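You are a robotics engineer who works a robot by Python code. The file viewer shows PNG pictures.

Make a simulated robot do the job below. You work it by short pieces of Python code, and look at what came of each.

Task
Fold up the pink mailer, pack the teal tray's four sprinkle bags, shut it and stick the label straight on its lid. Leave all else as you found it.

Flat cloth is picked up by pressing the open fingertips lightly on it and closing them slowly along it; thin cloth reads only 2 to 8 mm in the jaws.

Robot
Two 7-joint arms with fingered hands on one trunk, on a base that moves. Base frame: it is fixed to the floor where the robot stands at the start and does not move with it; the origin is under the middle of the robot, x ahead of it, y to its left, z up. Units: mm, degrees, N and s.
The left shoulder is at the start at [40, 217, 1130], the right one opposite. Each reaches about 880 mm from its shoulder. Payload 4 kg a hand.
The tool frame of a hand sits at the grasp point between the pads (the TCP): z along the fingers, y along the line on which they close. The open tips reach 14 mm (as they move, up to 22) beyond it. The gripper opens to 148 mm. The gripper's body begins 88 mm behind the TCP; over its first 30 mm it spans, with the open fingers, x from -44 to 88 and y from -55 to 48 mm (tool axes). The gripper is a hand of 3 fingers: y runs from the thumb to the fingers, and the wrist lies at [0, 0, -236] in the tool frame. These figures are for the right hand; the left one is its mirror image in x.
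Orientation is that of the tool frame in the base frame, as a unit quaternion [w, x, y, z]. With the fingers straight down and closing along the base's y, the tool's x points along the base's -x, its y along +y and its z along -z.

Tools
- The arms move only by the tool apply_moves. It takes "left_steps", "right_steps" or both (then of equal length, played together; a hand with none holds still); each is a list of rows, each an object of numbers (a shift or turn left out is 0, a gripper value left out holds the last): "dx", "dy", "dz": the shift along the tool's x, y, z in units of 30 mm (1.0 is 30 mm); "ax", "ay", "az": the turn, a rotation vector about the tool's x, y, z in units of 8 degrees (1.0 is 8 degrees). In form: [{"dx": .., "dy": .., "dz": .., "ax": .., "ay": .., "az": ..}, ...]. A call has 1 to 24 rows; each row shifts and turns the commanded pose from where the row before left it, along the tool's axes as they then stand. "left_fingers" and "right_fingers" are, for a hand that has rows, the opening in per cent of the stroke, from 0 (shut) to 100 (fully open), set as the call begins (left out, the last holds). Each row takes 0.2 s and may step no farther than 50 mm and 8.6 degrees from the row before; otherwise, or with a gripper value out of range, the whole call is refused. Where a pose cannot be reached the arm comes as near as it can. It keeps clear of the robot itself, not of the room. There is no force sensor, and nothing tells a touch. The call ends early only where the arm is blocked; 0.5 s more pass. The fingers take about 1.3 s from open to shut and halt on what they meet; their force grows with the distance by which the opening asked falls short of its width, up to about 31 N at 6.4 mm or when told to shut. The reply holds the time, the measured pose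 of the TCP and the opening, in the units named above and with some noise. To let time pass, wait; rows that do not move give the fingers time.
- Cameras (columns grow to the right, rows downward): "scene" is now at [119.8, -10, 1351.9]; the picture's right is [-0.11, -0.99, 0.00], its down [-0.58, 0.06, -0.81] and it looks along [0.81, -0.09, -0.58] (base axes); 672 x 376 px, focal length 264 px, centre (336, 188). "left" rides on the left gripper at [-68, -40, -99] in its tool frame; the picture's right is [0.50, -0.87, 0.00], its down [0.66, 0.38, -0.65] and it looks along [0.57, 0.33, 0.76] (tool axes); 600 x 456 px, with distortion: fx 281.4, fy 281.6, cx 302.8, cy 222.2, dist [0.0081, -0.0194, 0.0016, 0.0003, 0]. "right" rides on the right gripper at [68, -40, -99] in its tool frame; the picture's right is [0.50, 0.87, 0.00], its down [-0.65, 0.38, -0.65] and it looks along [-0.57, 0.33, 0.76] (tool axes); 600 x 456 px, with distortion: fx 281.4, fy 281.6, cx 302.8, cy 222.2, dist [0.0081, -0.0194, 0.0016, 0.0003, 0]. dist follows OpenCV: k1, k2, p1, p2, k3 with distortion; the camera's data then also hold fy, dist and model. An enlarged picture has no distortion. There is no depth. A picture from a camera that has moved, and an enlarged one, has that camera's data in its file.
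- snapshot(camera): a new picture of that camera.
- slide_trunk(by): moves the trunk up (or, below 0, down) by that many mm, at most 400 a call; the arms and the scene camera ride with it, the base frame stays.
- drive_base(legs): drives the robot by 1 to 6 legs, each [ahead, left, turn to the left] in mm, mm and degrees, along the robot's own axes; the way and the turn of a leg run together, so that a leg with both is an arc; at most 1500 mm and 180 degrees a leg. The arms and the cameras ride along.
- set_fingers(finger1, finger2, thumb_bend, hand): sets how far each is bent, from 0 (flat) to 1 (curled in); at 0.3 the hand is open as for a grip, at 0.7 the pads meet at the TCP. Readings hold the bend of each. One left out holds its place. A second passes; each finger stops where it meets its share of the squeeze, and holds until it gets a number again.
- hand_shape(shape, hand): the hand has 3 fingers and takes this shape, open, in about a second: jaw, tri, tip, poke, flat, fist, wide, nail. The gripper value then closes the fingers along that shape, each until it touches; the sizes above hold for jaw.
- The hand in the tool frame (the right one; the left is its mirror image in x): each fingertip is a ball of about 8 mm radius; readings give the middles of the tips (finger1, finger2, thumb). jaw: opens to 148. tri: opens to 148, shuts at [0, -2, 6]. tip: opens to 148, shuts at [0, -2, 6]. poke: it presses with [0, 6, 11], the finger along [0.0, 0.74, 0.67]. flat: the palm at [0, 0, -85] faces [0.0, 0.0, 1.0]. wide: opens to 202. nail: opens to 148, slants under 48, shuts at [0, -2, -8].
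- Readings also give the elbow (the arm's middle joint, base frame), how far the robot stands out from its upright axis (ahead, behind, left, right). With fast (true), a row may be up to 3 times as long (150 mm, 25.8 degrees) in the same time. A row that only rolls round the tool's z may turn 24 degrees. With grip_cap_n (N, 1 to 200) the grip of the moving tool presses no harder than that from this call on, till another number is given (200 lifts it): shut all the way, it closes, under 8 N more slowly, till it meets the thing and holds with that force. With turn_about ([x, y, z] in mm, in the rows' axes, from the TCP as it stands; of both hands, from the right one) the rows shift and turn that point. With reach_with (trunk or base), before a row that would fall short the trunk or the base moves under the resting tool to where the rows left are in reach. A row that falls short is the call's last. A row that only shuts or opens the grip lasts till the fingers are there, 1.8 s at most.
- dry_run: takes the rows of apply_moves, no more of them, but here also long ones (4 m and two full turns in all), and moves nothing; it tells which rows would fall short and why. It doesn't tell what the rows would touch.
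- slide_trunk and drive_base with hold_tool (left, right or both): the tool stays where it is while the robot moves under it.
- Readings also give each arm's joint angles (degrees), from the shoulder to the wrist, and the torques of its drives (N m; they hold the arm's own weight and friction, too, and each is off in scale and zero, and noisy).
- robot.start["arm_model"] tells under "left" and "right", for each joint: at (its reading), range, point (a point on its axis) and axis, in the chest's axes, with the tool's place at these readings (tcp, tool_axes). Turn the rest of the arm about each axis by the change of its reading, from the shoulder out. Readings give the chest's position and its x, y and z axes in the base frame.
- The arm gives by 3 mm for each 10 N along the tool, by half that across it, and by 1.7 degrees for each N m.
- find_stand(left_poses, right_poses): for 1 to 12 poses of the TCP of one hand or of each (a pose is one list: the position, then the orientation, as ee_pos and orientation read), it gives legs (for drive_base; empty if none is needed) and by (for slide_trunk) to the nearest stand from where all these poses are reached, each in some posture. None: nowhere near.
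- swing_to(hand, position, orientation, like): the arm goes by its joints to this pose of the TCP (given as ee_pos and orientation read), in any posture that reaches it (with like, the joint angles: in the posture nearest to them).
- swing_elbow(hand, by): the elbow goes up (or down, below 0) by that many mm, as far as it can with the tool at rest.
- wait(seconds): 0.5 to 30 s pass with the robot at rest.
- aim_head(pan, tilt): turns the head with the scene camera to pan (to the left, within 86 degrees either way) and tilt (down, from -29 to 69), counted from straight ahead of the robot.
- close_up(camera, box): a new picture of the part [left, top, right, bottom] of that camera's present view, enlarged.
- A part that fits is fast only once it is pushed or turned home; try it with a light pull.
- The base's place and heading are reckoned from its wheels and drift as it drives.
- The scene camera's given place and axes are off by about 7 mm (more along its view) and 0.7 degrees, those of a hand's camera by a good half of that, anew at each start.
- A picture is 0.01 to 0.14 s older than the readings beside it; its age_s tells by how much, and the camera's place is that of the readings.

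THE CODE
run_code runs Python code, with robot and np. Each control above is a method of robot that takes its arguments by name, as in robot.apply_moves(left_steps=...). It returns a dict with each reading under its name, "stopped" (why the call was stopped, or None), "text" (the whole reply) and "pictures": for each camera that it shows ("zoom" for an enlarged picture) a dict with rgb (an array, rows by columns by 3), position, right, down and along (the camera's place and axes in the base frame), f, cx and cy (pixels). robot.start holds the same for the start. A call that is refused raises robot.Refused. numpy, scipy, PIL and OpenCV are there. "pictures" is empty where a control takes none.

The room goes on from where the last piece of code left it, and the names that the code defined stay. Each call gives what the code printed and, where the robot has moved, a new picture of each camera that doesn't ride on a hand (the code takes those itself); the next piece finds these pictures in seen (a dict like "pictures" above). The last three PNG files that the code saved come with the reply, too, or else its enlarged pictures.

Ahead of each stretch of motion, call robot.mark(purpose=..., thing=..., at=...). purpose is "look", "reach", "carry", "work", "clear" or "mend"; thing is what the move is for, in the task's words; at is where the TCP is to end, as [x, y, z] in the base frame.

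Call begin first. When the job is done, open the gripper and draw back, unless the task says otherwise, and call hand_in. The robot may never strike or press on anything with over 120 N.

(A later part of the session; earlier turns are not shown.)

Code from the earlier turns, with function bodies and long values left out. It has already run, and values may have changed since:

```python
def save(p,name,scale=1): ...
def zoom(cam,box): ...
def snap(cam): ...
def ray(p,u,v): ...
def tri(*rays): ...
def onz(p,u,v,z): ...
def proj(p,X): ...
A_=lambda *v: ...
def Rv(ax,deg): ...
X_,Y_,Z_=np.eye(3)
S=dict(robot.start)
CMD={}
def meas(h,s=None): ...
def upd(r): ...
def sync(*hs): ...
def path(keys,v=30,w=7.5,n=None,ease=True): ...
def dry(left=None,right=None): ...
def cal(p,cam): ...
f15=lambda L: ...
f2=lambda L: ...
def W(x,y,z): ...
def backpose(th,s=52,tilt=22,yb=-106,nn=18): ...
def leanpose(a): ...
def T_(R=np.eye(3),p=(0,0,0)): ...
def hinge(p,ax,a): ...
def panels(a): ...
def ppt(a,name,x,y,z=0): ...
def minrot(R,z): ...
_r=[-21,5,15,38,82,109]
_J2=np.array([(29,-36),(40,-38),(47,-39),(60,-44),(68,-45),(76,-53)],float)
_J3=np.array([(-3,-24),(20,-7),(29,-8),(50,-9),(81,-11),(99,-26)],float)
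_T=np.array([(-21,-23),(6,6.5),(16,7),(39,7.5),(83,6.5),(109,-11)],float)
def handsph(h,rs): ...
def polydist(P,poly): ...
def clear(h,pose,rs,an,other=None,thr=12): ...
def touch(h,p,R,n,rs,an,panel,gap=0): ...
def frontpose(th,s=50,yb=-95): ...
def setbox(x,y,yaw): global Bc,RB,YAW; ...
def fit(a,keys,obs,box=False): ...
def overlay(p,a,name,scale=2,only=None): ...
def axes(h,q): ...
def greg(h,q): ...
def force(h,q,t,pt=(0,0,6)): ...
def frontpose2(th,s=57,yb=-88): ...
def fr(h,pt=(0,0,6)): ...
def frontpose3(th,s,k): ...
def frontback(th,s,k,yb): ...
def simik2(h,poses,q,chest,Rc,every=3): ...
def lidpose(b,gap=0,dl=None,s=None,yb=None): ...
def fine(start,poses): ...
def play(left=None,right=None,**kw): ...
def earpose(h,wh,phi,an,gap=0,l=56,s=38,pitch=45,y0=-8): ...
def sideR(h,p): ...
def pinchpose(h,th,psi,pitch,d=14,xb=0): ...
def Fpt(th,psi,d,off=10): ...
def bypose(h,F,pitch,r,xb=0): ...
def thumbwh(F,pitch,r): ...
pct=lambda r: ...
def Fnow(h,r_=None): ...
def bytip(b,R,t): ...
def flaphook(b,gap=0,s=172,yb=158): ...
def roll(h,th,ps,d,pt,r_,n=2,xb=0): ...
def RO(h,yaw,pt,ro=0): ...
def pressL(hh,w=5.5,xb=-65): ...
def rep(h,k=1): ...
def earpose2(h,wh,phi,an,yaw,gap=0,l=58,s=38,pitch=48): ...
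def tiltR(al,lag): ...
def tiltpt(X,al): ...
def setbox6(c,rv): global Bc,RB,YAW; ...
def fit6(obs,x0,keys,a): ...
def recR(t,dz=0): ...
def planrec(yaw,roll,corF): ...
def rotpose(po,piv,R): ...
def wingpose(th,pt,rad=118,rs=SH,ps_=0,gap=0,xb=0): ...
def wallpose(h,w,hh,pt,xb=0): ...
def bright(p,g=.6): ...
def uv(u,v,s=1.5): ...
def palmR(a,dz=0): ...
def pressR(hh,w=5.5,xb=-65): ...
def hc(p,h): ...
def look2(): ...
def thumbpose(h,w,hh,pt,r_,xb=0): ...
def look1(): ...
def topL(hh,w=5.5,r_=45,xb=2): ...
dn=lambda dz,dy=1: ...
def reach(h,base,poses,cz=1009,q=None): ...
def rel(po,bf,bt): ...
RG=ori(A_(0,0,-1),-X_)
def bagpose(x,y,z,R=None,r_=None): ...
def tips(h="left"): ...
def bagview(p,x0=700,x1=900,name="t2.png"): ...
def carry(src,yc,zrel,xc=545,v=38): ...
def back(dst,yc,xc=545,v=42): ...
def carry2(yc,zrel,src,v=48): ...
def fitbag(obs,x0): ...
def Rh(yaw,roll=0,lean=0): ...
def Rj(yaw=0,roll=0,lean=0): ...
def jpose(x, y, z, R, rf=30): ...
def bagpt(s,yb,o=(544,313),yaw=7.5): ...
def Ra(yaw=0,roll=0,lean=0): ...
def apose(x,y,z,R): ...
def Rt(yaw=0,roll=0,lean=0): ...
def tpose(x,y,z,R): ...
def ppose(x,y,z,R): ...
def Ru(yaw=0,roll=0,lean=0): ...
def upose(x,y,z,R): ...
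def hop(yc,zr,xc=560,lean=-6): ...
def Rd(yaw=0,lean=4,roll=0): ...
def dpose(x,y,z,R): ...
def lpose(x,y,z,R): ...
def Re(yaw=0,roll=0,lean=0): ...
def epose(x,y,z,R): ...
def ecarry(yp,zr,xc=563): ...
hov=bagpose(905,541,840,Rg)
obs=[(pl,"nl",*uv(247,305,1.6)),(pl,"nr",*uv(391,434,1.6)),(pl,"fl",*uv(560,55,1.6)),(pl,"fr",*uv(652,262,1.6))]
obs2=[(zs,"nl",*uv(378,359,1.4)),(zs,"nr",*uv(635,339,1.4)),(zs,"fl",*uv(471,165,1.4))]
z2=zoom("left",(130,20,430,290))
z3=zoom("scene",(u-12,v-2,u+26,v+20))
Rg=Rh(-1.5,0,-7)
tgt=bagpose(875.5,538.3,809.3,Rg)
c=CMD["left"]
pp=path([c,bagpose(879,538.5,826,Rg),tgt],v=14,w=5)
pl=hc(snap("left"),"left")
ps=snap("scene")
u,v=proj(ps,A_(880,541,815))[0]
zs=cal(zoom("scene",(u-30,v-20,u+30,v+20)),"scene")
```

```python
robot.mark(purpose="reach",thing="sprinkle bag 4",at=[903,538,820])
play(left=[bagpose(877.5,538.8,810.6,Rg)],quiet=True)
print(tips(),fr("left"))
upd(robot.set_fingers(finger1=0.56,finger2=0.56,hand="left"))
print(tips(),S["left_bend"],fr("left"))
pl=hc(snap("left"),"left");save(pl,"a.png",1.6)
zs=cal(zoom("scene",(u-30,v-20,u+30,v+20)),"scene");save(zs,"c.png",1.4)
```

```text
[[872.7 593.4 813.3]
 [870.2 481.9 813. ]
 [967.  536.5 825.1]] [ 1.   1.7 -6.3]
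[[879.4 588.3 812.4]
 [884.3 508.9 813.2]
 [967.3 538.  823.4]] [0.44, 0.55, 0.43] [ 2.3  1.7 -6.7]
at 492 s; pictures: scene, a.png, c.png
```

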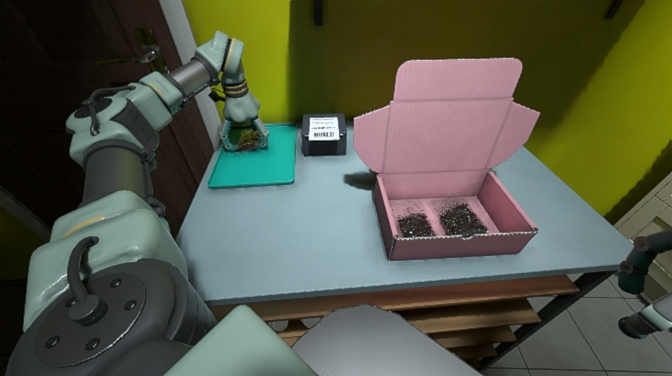

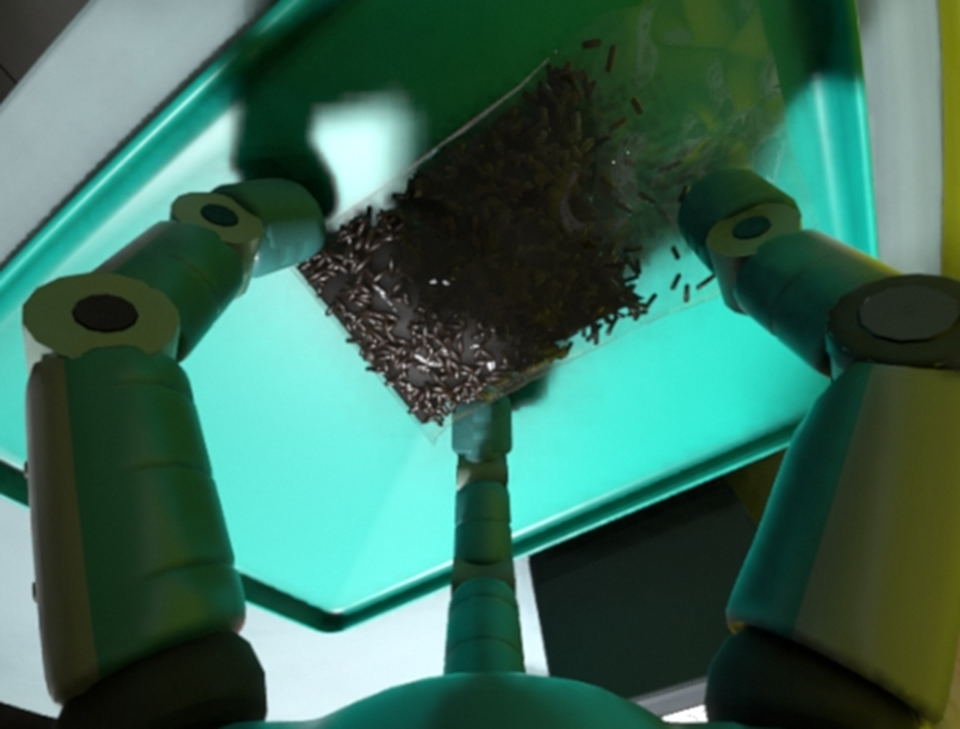

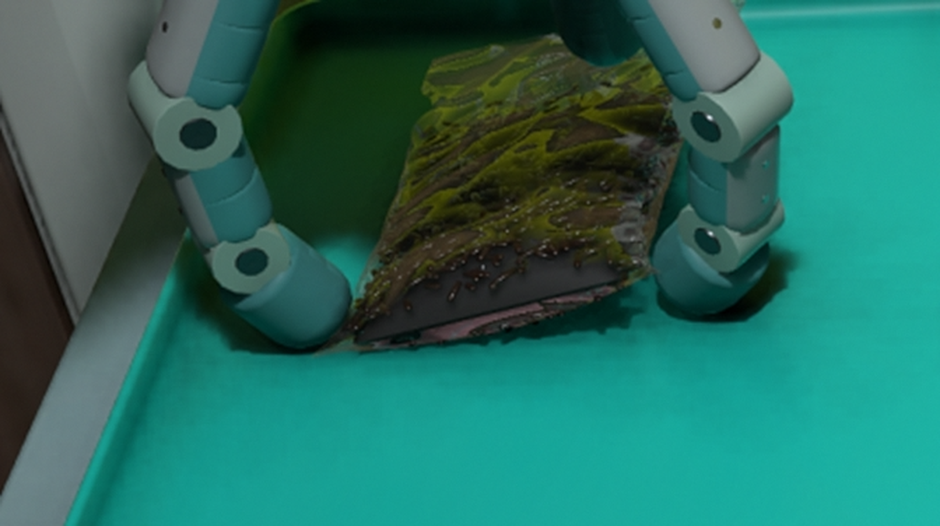

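```python
def Rn(yaw=0,lean=0,roll=0): return Rv(Z_,yaw)@Rv(X_,roll)@Rv(Y_,lean)@Rv(Z_,-60)@RG
def npose(x,y,z,R): return A_(x,y,z)-R@A_(0,0,7),R     # middle of the three tips
c=CMD["left"]
hov=npose(906,545,832,Rn(-1.5))
mid=(c[0]+A_(1,1,17),Rv(Z_,-8)@Rh(-1.5,0,-5))
pp=[c,c]+path([c,mid,hov],v=25,w=8)
print(len(pp));dry(pp)
robot.mark(purpose="mend",thing="sprinkle bag 4",at=list(map(float,hov[0])))
play(left=pp,lf=pct(68),grip_cap_n=14)
pl=hc(snap("left"),"left");save(pl,"a.png",1.6)
zs=cal(zoom("scene",(u-36,v-28,u+36,v+20)),"scene");save(zs,"c.png",1.4)
print(tips(),S["left_bend"],fr("left"))
```

```text
11
every row is in reach
left fingertips at the last pose, as now bent (base frame): [[937.0, 592.0, 834.0], [871.0, 547.0, 834.0], [938.0, 490.0, 834.0]]
left at [908.7 547.6 840.1] err [2.7 2.6 1.1] rot err 0.1 open 120.8 q [ 100.   70.  -91.   54. -135.  123.  -79.]
right at [322.6  -3.7 944.4] err [-0.5  0.8  1.2] rot err 0.2 open 48.6 q [ 104.   35.  -73.  118. -116.  133.  129.]
[[943.9 604.6 833.9]
 [840.3 549.8 834.9]
 [941.4 488.3 833.8]] [0.37, 0.37, 0.37] [-0.2  1.   0.1]
at 495 s; pictures: scene, a.png, c.png
```

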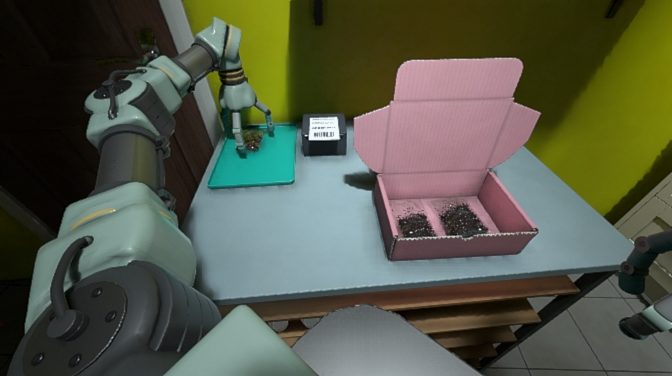

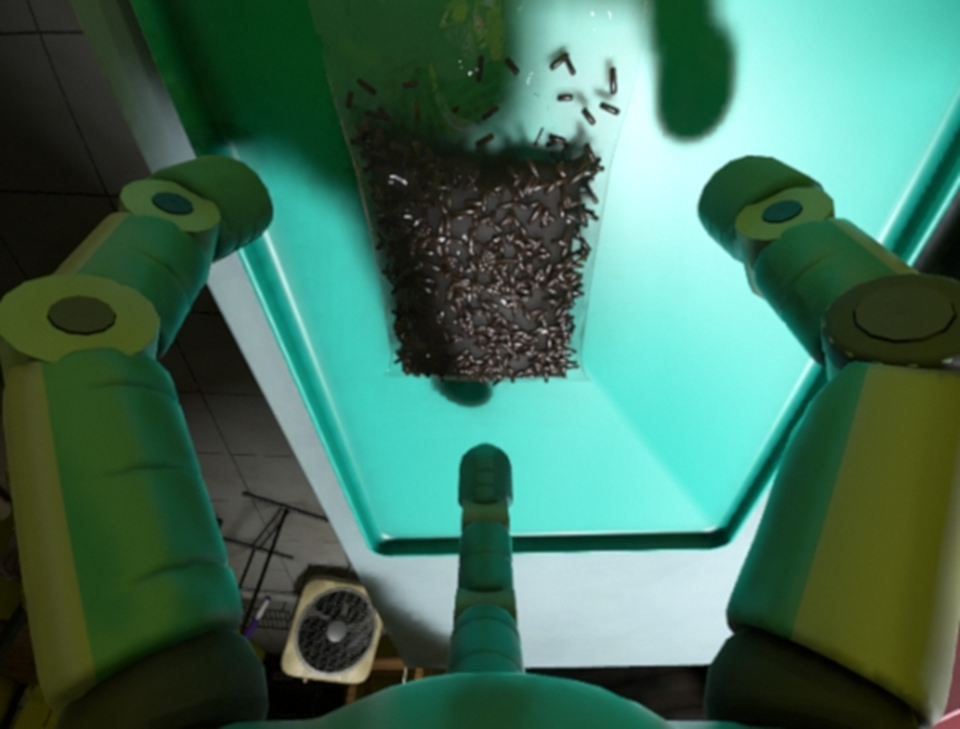

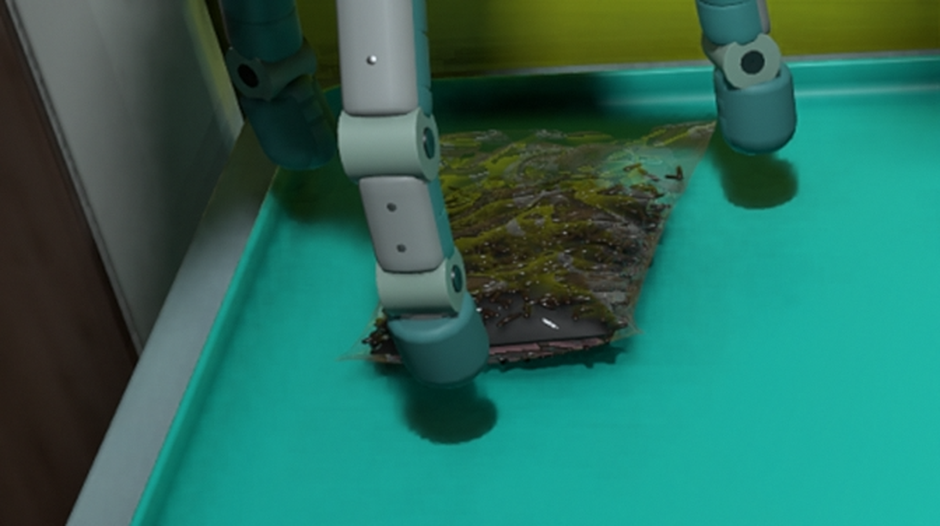

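```python
print(tri(ray(pl,*uv(386,377,1.6)),ray(zs,*uv(337,359,1.4))))
print(tri(ray(pl,*uv(587,379,1.6)),ray(zs,*uv(636,333,1.4))))
print("far right",onz(zs,*uv(716,122,1.4),808),"rim",onz(zs,*uv(650,72,1.4),814))
# slant of the last links, from the hub of the last joint
P,R=meas("left")
for nm,(uu,vv),az,i in (("f1",(172,202),58.5,0),("th",(783,211),-61.5,2)):
    d=Rv(Z_,az)@X_;n=np.cross(Z_,d);T=tips()[i]
    o,dd=ray(pl,*uv(uu,vv,1.6));sg=np.sign((o-T)@n)
    t=((T+sg*8*n-o)@n)/(dd@n);J=o+t*dd
    print(nm,round((J-T)@d,1),round((J-T)[2],1),np.degrees(np.arctan2((J-T)@d,(J-T)[2])))
print(proj(zs,tips())*1.4, proj(pl,tips())*1.6)
print("tray front rim",onz(pl,*uv(550,548,1.6),814),"left rim",onz(pl,*uv(300,380,1.6),814))
```

```text
(array([866.4, 584.8, 811. ]), [0.13317430379093612, 0.13317430379102882])
(array([866.5, 508.3, 814.7]), [0.9475452980055556, 0.947545298005683])
far right [983.6 504.  808. ] rim [1003.2  524.   814. ]
f1 5.7 18.7 16.99114065905147
th 4.6 23.3 11.189879942862692
[[299.8 125.9]
 [433.4 330. ]
 [738.4 112.5]] [[233.8 210. ]
 [476.8 466. ]
 [717.2 207.3]]
tray front rim [731.1 512.2 814. ] left rim [868.6 617.2 814. ]
at 495 s; pictures: none, as the robot has not moved
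```

```python
R0=Rn(-0.5)
tgt=npose(905.3,544.2,811.3,R0)
robot.mark(purpose="reach",thing="sprinkle bag 4",at=list(map(float,tgt[0])))
play(left=path([CMD["left"],tgt],v=9,w=5),lf=pct(63),grip_cap_n=8)
print(tips(),S["left_bend"],fr("left"))
pl=hc(snap("left"),"left");save(pl,"a.png",1.6)
zs=cal(zoom("scene",(u-36,v-28,u+36,v+20)),"scene");save(zs,"c.png",1.4)
```

```text
left at [906.4 544.6 819.6] err [1.1 0.4 1.3] rot err 0.1 open 109.4 q [  97.   71.  -89.   55. -133.  120.  -75.]
right at [322.6  -3.7 944.4] err [-0.5  0.8  1.2] rot err 0.2 open 48.6 q [ 104.   35.  -73.  118. -116.  133.  129.]
[[937.4 597.9 812.7]
 [844.2 545.7 812.4]
 [937.8 489.9 813.5]] [0.41, 0.4, 0.41] [-0.3  1.  -0.7]
at 497 s; pictures: scene, a.png, c.png
```

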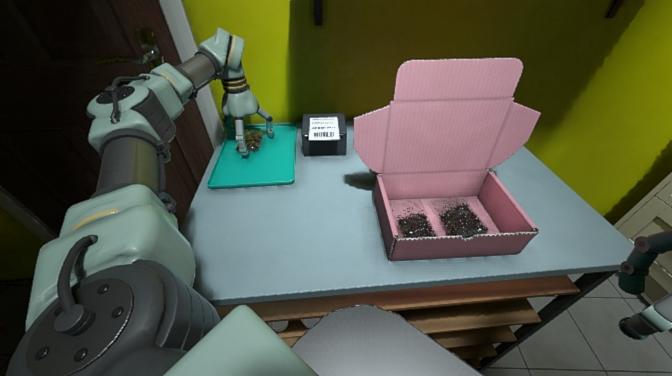

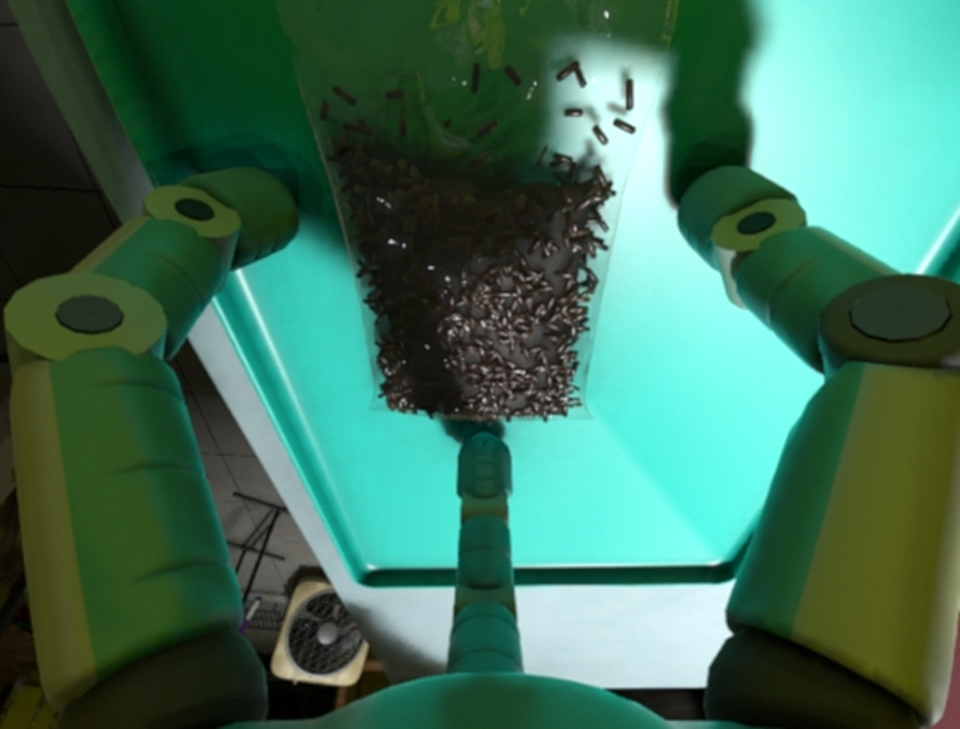

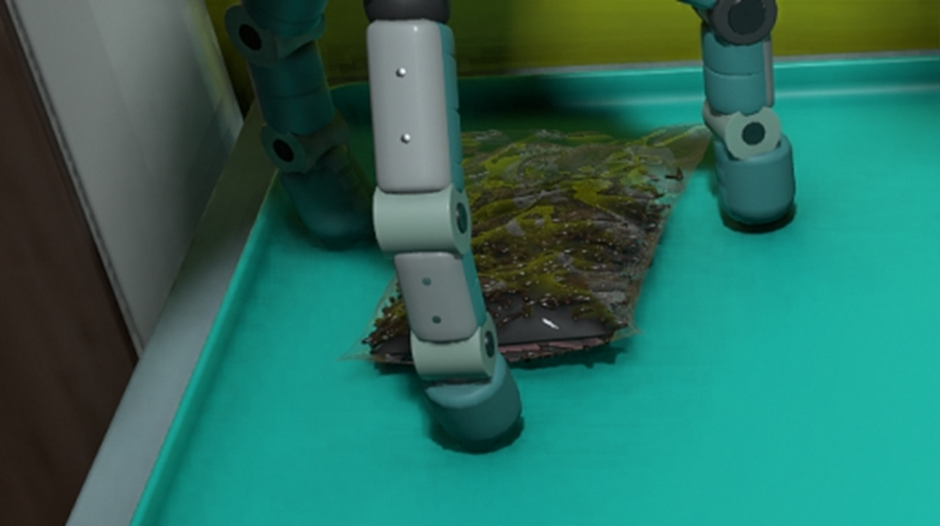

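```python
upd(robot.set_fingers(finger2=0.555,hand="left"))
print(tips(),S["left_bend"],fr("left"))
pl=hc(snap("left"),"left");save(pl,"a.png",1.6)
zs=cal(zoom("scene",(u-36,v-28,u+36,v+20)),"scene");save(zs,"c.png",1.4)
```

```text
[[937.  598.3 812.7]
 [867.2 544.4 813.3]
 [937.5 489.  813.9]] [0.41, 0.53, 0.42] [ 0.8  0.9 -1.5]
at 498 s; pictures: scene, a.png, c.png
```

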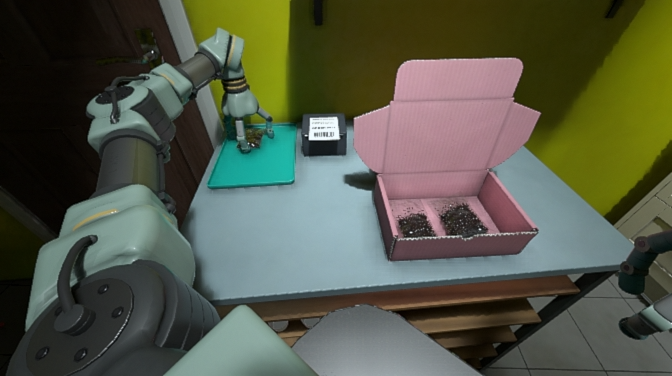

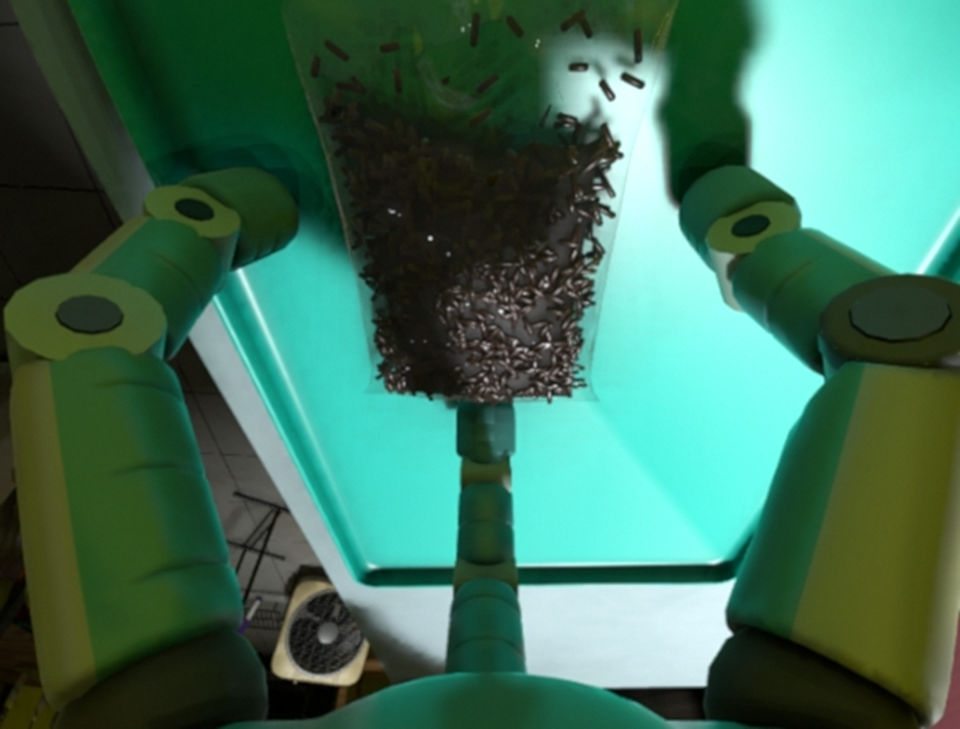

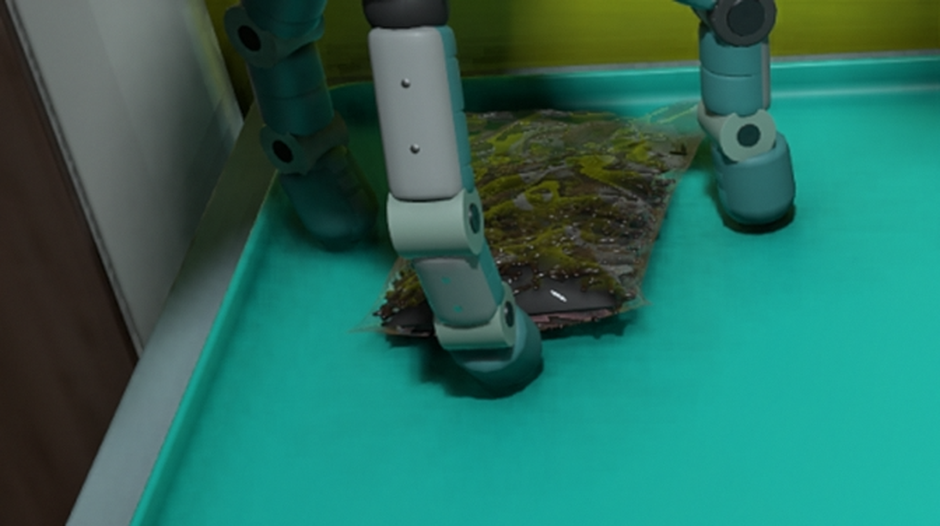

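```python
c=CMD["left"]
Mt=c[1].T@(A_(905.3+31,544.2,811.3)-c[0])   # side tips' middle in the tool frame
def spose(x,y,z,R): return A_(x,y,z)-R@Mt,R
pp=[spose(936.3+d,544.6,811.3,Rn(-0.5,l)) for d,l in ((2.5,0),(5,0),(6,1.5),(7,4),(7.7,7),(8.4,10),(9,12.5))]
robot.mark(purpose="reach",thing="sprinkle bag 4",at=list(map(float,pp[-1][0])))
play(left=pp)
print(tips(),S["left_bend"],fr("left"))
pl=hc(snap("left"),"left");save(pl,"a.png",1.6)
zs=cal(zoom("scene",(u-36,v-28,u+36,v+20)),"scene");save(zs,"c.png",1.4)
```

```text
left at [917.9 544.1 823.1] err [ 1.4 -0.5 -1.7] rot err 4.2 open 94.5 q [  98.   55.  -98.   18. -133.  128. -101.]
right at [322.6  -3.8 944.4] err [-0.5  0.7  1.2] rot err 0.2 open 48.6 q [ 104.   35.  -73.  118. -116.  133.  129.]
[[949.8 598.8 812.9]
 [882.2 545.2 823. ]
 [948.4 488.2 812.8]] [0.4, 0.55, 0.42] [ 0.8  1.2 -1.2]
at 501 s; pictures: scene, a.png, c.png
```

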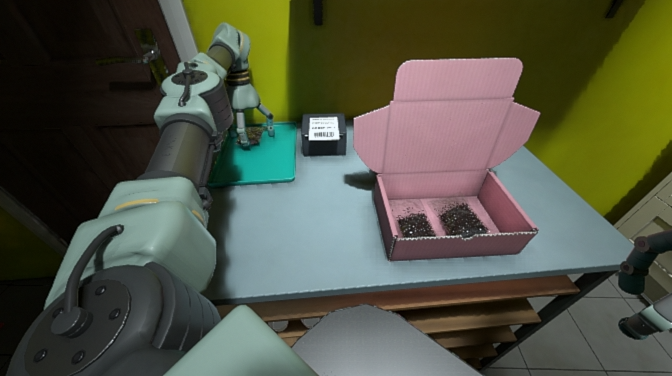

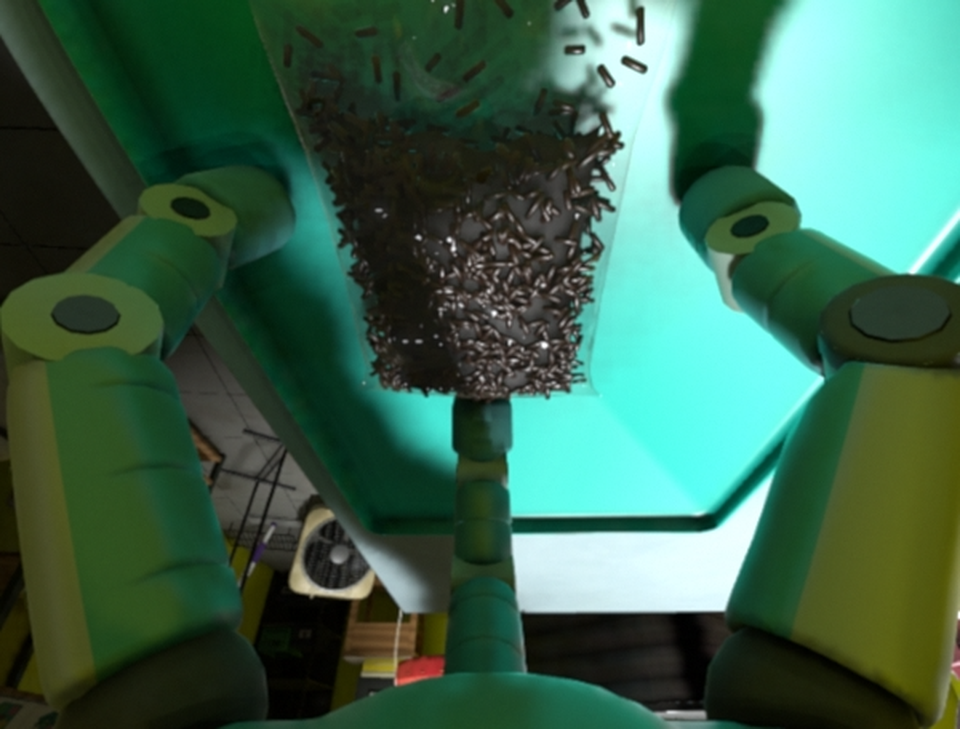

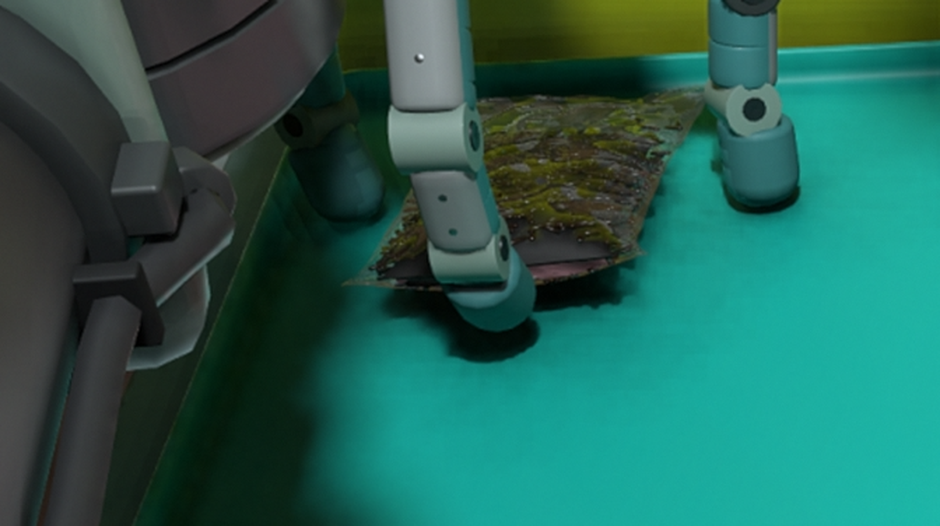

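```python
a=tri(ray(pl,*uv(360,388,1.6)),ray(zs,*uv(343,285,1.4)));b=tri(ray(pl,*uv(600,395,1.6)),ray(zs,*uv(646,254,1.4)))
print(a,b)
print("far right",onz(zs,*uv(705,88,1.4),808),"rim",onz(zs,*uv(650,54,1.4),814))
print(proj(zs,tips())*1.4, proj(pl,tips())*1.6)
print(S["trunk travel left (down, up)"],S["left_elbow"],{k:S[k] for k in S if "chest" in k or "trunk" in k or "base" in k})
z2=zoom("left",(150,0,450,280));save(z2,"a.png",1.3)
```

```text
(array([888.1, 585.8, 819.5]), [0.5934141494125211, 0.593414149412396]) (array([889.1, 507.1, 823.9]), [0.5537615848163002, 0.5537615848163461])
far right [1003.9  509.2  808. ] rim [1014.3  525.2  814. ]
[[346.3 182.8]
 [493.1 277.3]
 [754.  168.3]] [[258.2 212.5]
 [481.4 404.6]
 [711.6 214.2]]
[-178.0, 328.0] [669.6, 543.0, 1038.1] {'trunk travel left (down, up)': [-178.0, 328.0], 'chest position': [137.7, 357.4, 1007.5], 'chest axes': [[0.7386, -0.6742, -0.0042], [0.6742, 0.7386, -0.0013], [0.0039, -0.0019, 1.0]]}
at 501 s; pictures: a.png
```

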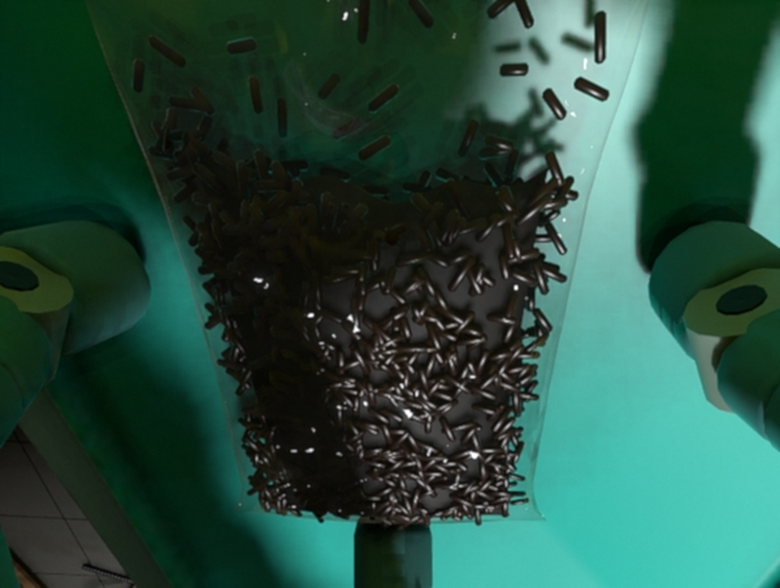

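```python
upd(robot.set_fingers(finger1=0.52,thumb_bend=0.52,hand="left"))
print(tips(),S["left_bend"],fr("left"))
pl=hc(snap("left"),"left");save(pl,"a.png",1.6)
zs=cal(zoom("scene",(u-36,v-28,u+36,v+20)),"scene");save(zs,"c.png",1.4)
```

```text
[[944.3 596.2 812.9]
 [881.2 544.6 823. ]
 [936.2 511.  815.8]] [0.42, 0.55, 0.53] [-0.9  0.8 -1.4]
at 502 s; pictures: scene, a.png, c.png
```

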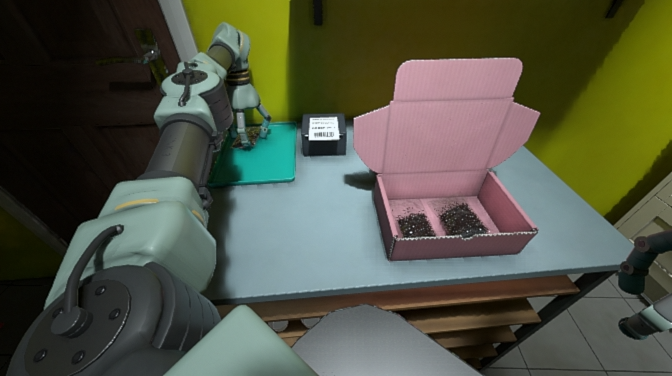

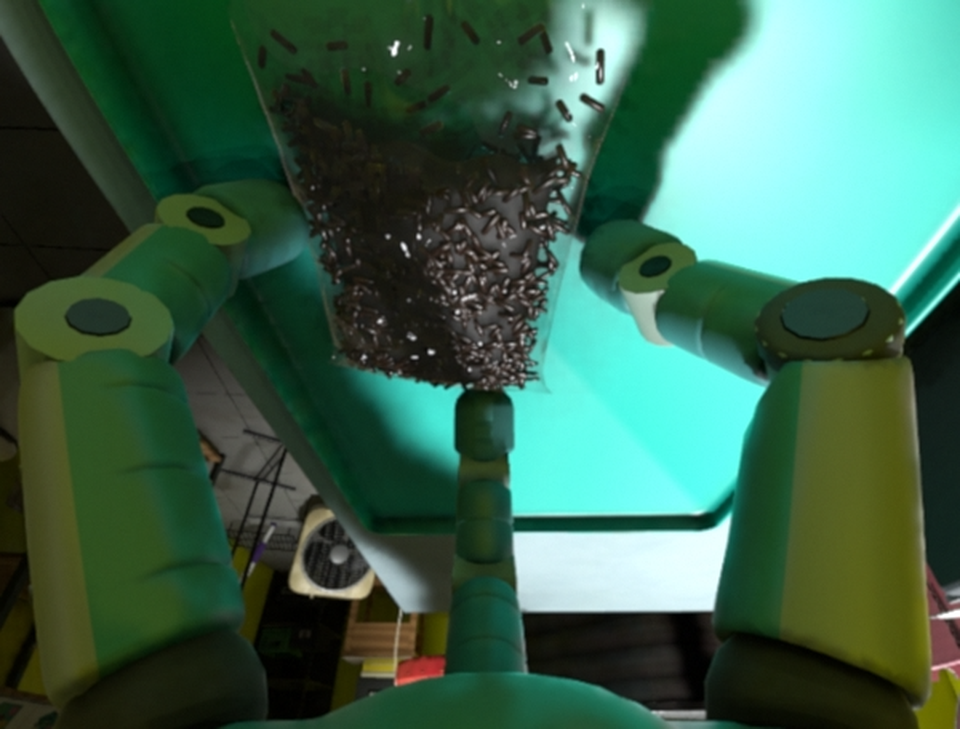

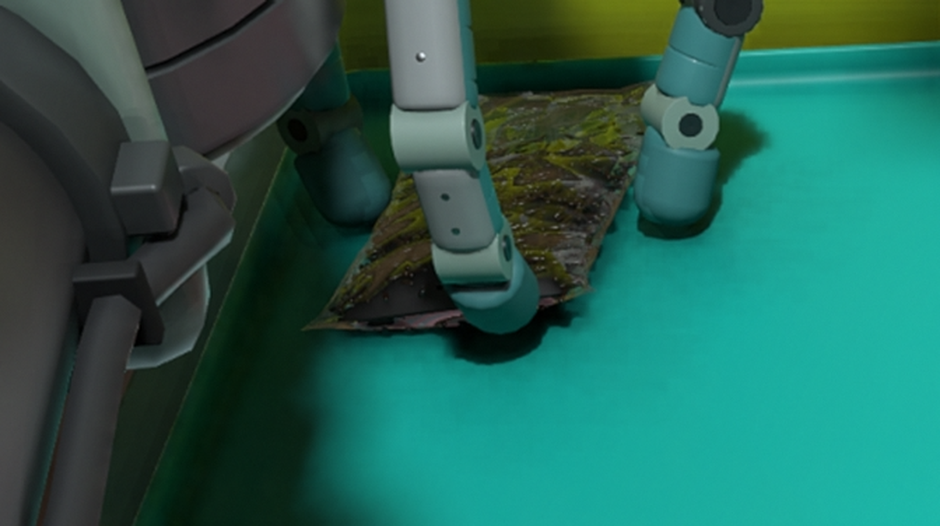

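```python
sync("left")
c=CMD["left"];T=tips()
piv=A_(944,545,812.9);Mp=c[1].T@(piv-c[0])
Rl=Rn(-0.5,0)
end=(piv+A_(-19,-14,0.3)-Rl@Mp,Rl)
robot.mark(purpose="mend",thing="sprinkle bag 4",at=list(map(float,end[0])))
play(left=path([c,end],v=8,w=3))
print(tips(),S["left_bend"],fr("left"))
pl=hc(snap("left"),"left");save(pl,"a.png",1.6)
zs=cal(zoom("scene",(u-36,v-28,u+36,v+20)),"scene");save(zs,"c.png",1.4)
```

```text
left at [895.5 528.9 819. ] err [-2.  -1.  -0.9] rot err 0.3 open 69.5 q [  96.   72.  -89.   61. -132.  120.  -71.]
right at [322.5  -3.8 944.4] err [-0.6  0.7  1.2] rot err 0.2 open 48.6 q [ 104.   35.  -73.  118. -116.  133.  129.]
[[923.4 577.2 813.2]
 [860.4 529.4 813.7]
 [916.  492.2 812.6]] [0.44, 0.55, 0.52] [-0.1  0.1 -3.1]
at 504 s; pictures: scene, a.png, c.png
```

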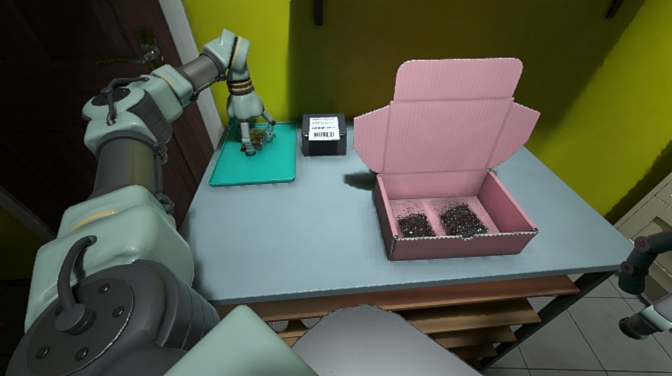

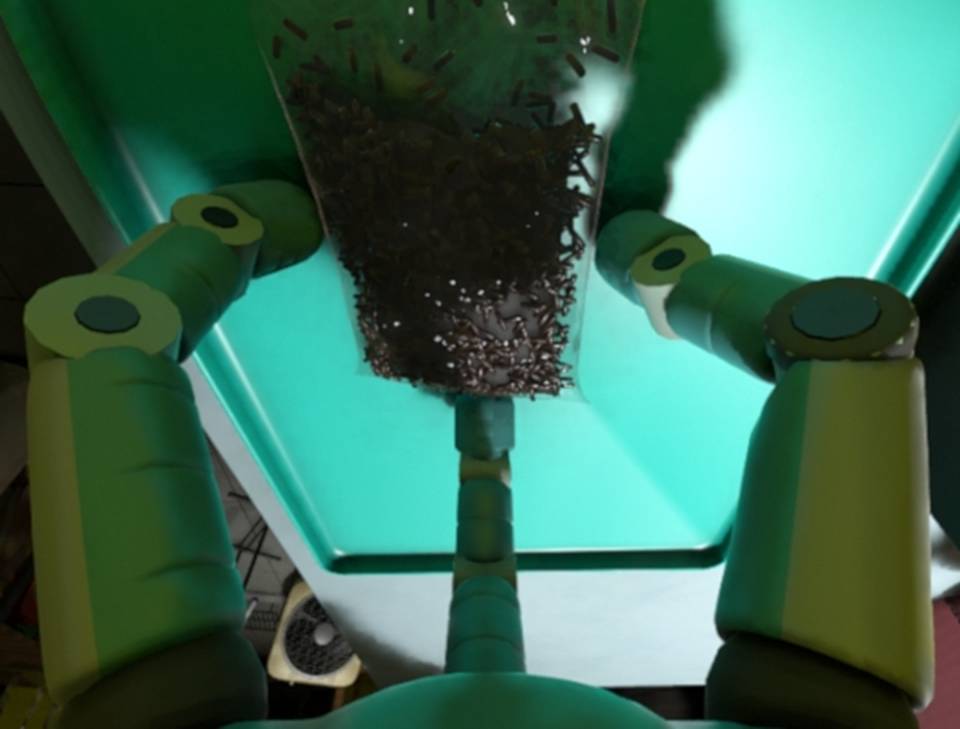

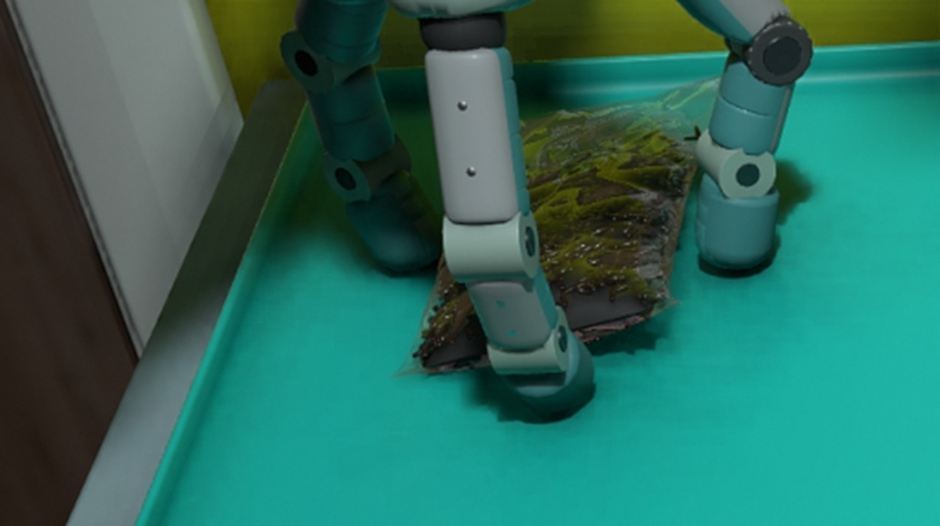

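```python
def hub(p,uu,vv,sc,az,i,off=8):
    d=Rv(Z_,az)@X_;n=np.cross(Z_,d);T=tips()[i]
    o,dd=ray(p,*uv(uu,vv,sc));sg=np.sign((o-T)@n)
    t=((T+sg*off*n-o)@n)/(dd@n);J=o+t*dd
    return round((J-T)@d,1),round((J-T)[2],1),round(np.degrees(np.arctan2((J-T)@d,(J-T)[2])))
for off in (7,9):
    print("f1",hub(pl,218,216,1.6,59.5,0,off),hub(pl,108,314,1.6,59.5,0,off),"th",hub(pl,667,260,1.6,-60.5,2,off),hub(pl,837,312,1.6,-60.5,2,off))
print("scene f1",hub(zs,345-12,178-12,1.4,59.5,0),"th",hub(zs,748-12,175-12,1.4,-60.5,2),"f2",hub(zs,563-12,345-12,1.4,179.5,1))
print(S["left_fingertips"])
z2=zoom("left",(90,90,230,210));save(z2,"a.png",1.2)
z3=zoom("left",(350,100,490,220));save(z3,"b.png",1.2)
z4=zoom("scene",(u-14,v-20,u+30,v+12));save(z4,"c.png",1.4)
```

```text
f1 (np.float64(13.6), np.float64(12.8), 47) (np.float64(14.3), np.float64(49.1), 16) th (np.float64(8.7), np.float64(16.9), 27) (np.float64(25.5), np.float64(48.6), 28)
f1 (np.float64(12.6), np.float64(15.7), 39) (np.float64(13.4), np.float64(50.9), 15) th (np.float64(8.3), np.float64(19.8), 23) (np.float64(24.6), np.float64(50.5), 26)
scene f1 (np.float64(12.1), np.float64(20.7), 30) th (np.float64(3.4), np.float64(24.0), 8) f2 (np.float64(23.1), np.float64(21.0), 48)
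[[-48.0, 28.4, 5.6], [30.3, 17.6, 5.4], [0.1, -42.0, 6.4]]
at 504 s; pictures: a.png, b.png, c.png
```

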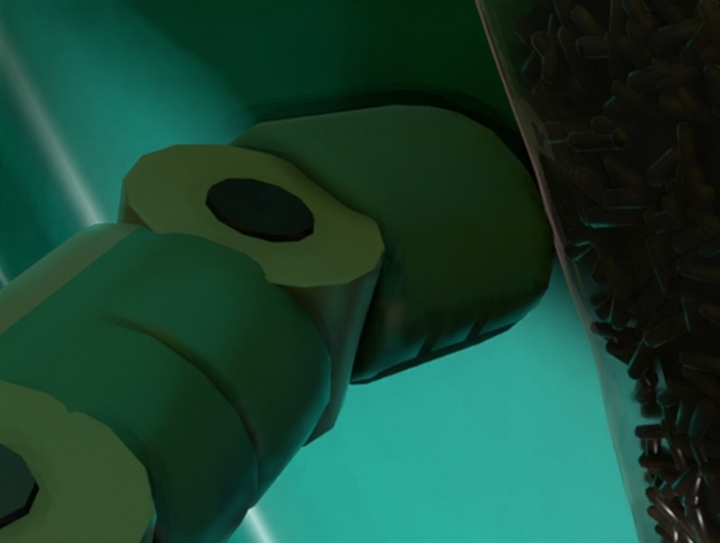

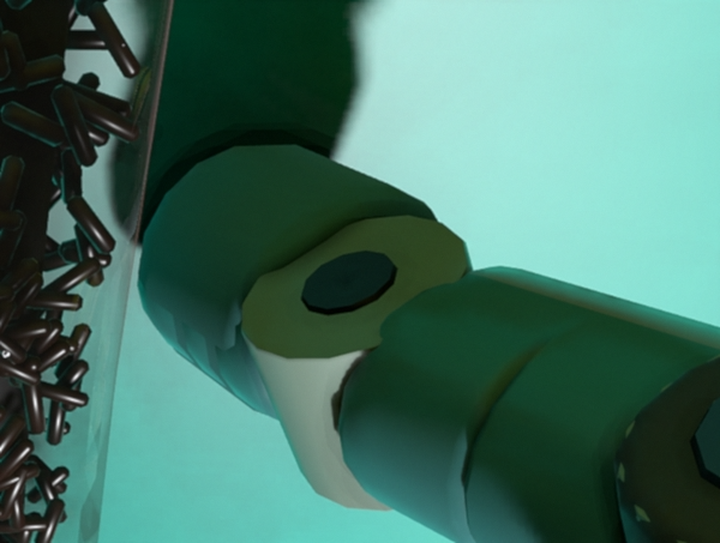

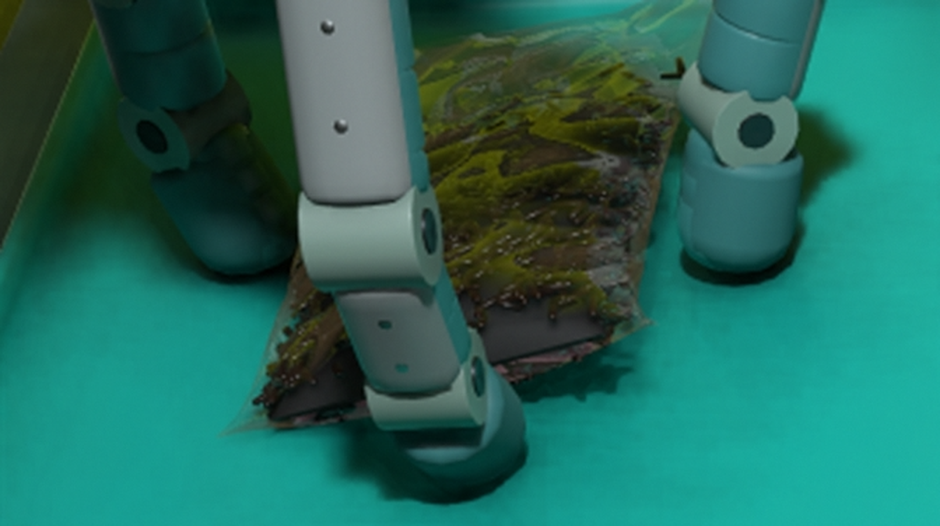

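```python
upd(robot.set_fingers(finger1=0.28,finger2=0.33,thumb_bend=0.57,hand="left"))
print(tips(),S["left_bend"],fr("left"))
pl=hc(snap("left"),"left");save(pl,"a.png",1.6)
zs=cal(zoom("scene",(u-36,v-28,u+36,v+20)),"scene");save(zs,"c.png",1.4)
```

```text
[[927.8 584.  811.1]
 [841.  528.5 812.5]
 [912.  499.1 813.6]] [0.39, 0.45, 0.56] [-0.6  0.8 -2.9]
at 505 s; pictures: scene, a.png, c.png
```

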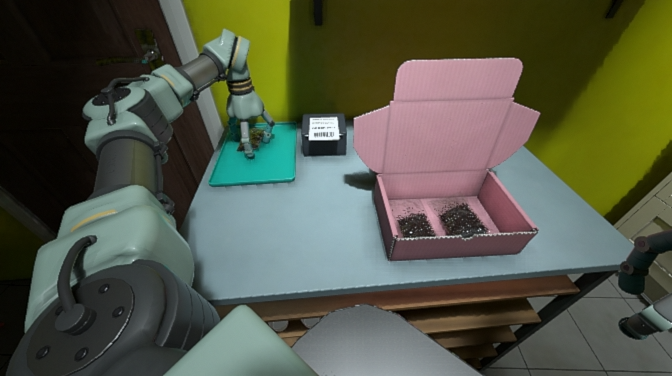

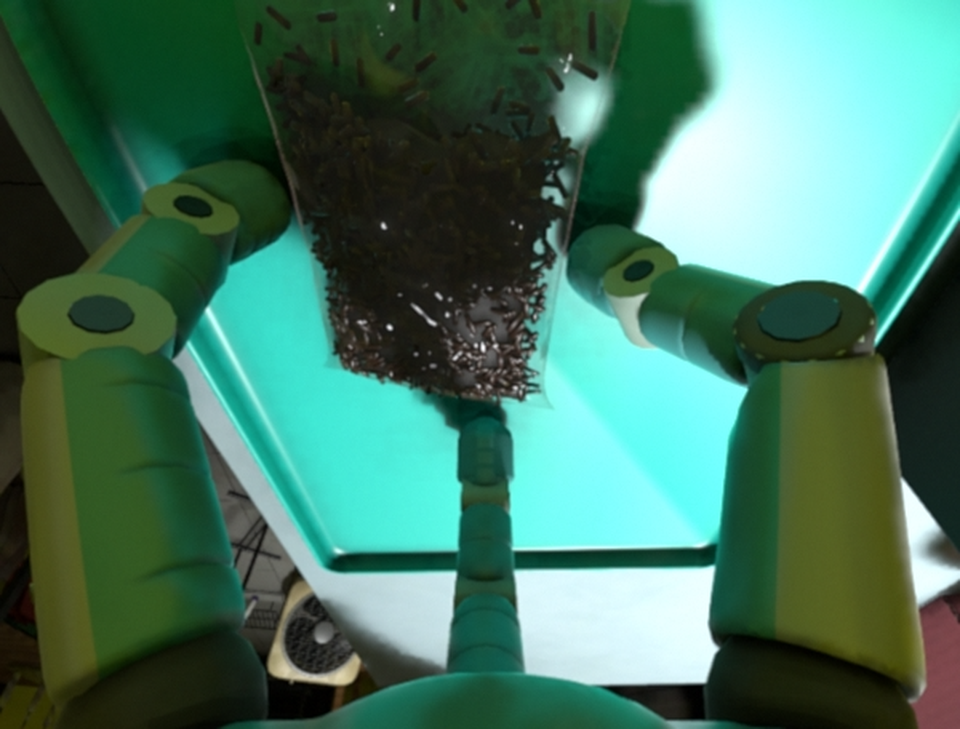

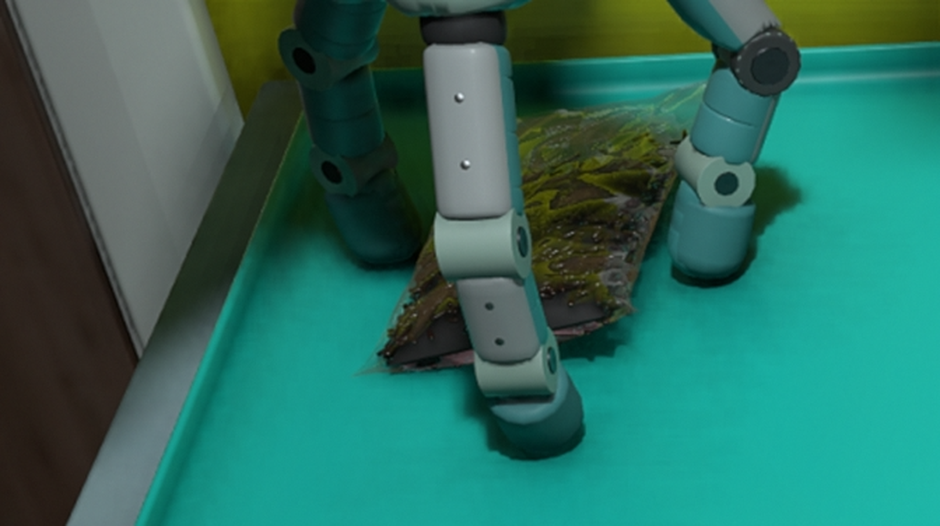

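```python
Rv4=Rv(X_,-1)@Rv(Y_,2)@Rn(12,0)
TH=A_(0,-33,6.6)
def thpose(x,y,z,R): return A_(x,y,z)-R@TH,R
c=CMD["left"];c1=(c[0]+A_(0,0,1.5),c[1])
tgt=thpose(892,486.5,814.3,Rv4)
pp=[c1,c1]+path([c1,tgt],n=6)
robot.mark(purpose="reach",thing="sprinkle bag 4",at=list(map(float,tgt[0])))
play(left=pp,grip_cap_n=12)
print(tips(),S["left_bend"],fr("left"))
pl=hc(snap("left"),"left");save(pl,"a.png",1.6)
zs=cal(zoom("scene",(u-36,v-28,u+36,v+20)),"scene");save(zs,"c.png",1.4)
```

```text
left at [867.9 511.9 820.5] err [-2.3  0.8 -0.7] rot err 0.3 open 90.9 q [  95.   74.  -87.   69. -132.  123.  -54.]
right at [322.6  -3.8 944.4] err [-0.5  0.7  1.2] rot err 0.2 open 48.6 q [ 104.   35.  -73.  118. -116.  133.  129.]
[[894.8 591.8 812.9]
 [792.4 496.6 817.7]
 [889.4 486.7 813.8]] [0.27, 0.33, 0.56] [ 0.3  0.4 -1.6]
at 507 s; pictures: scene, a.png, c.png
```

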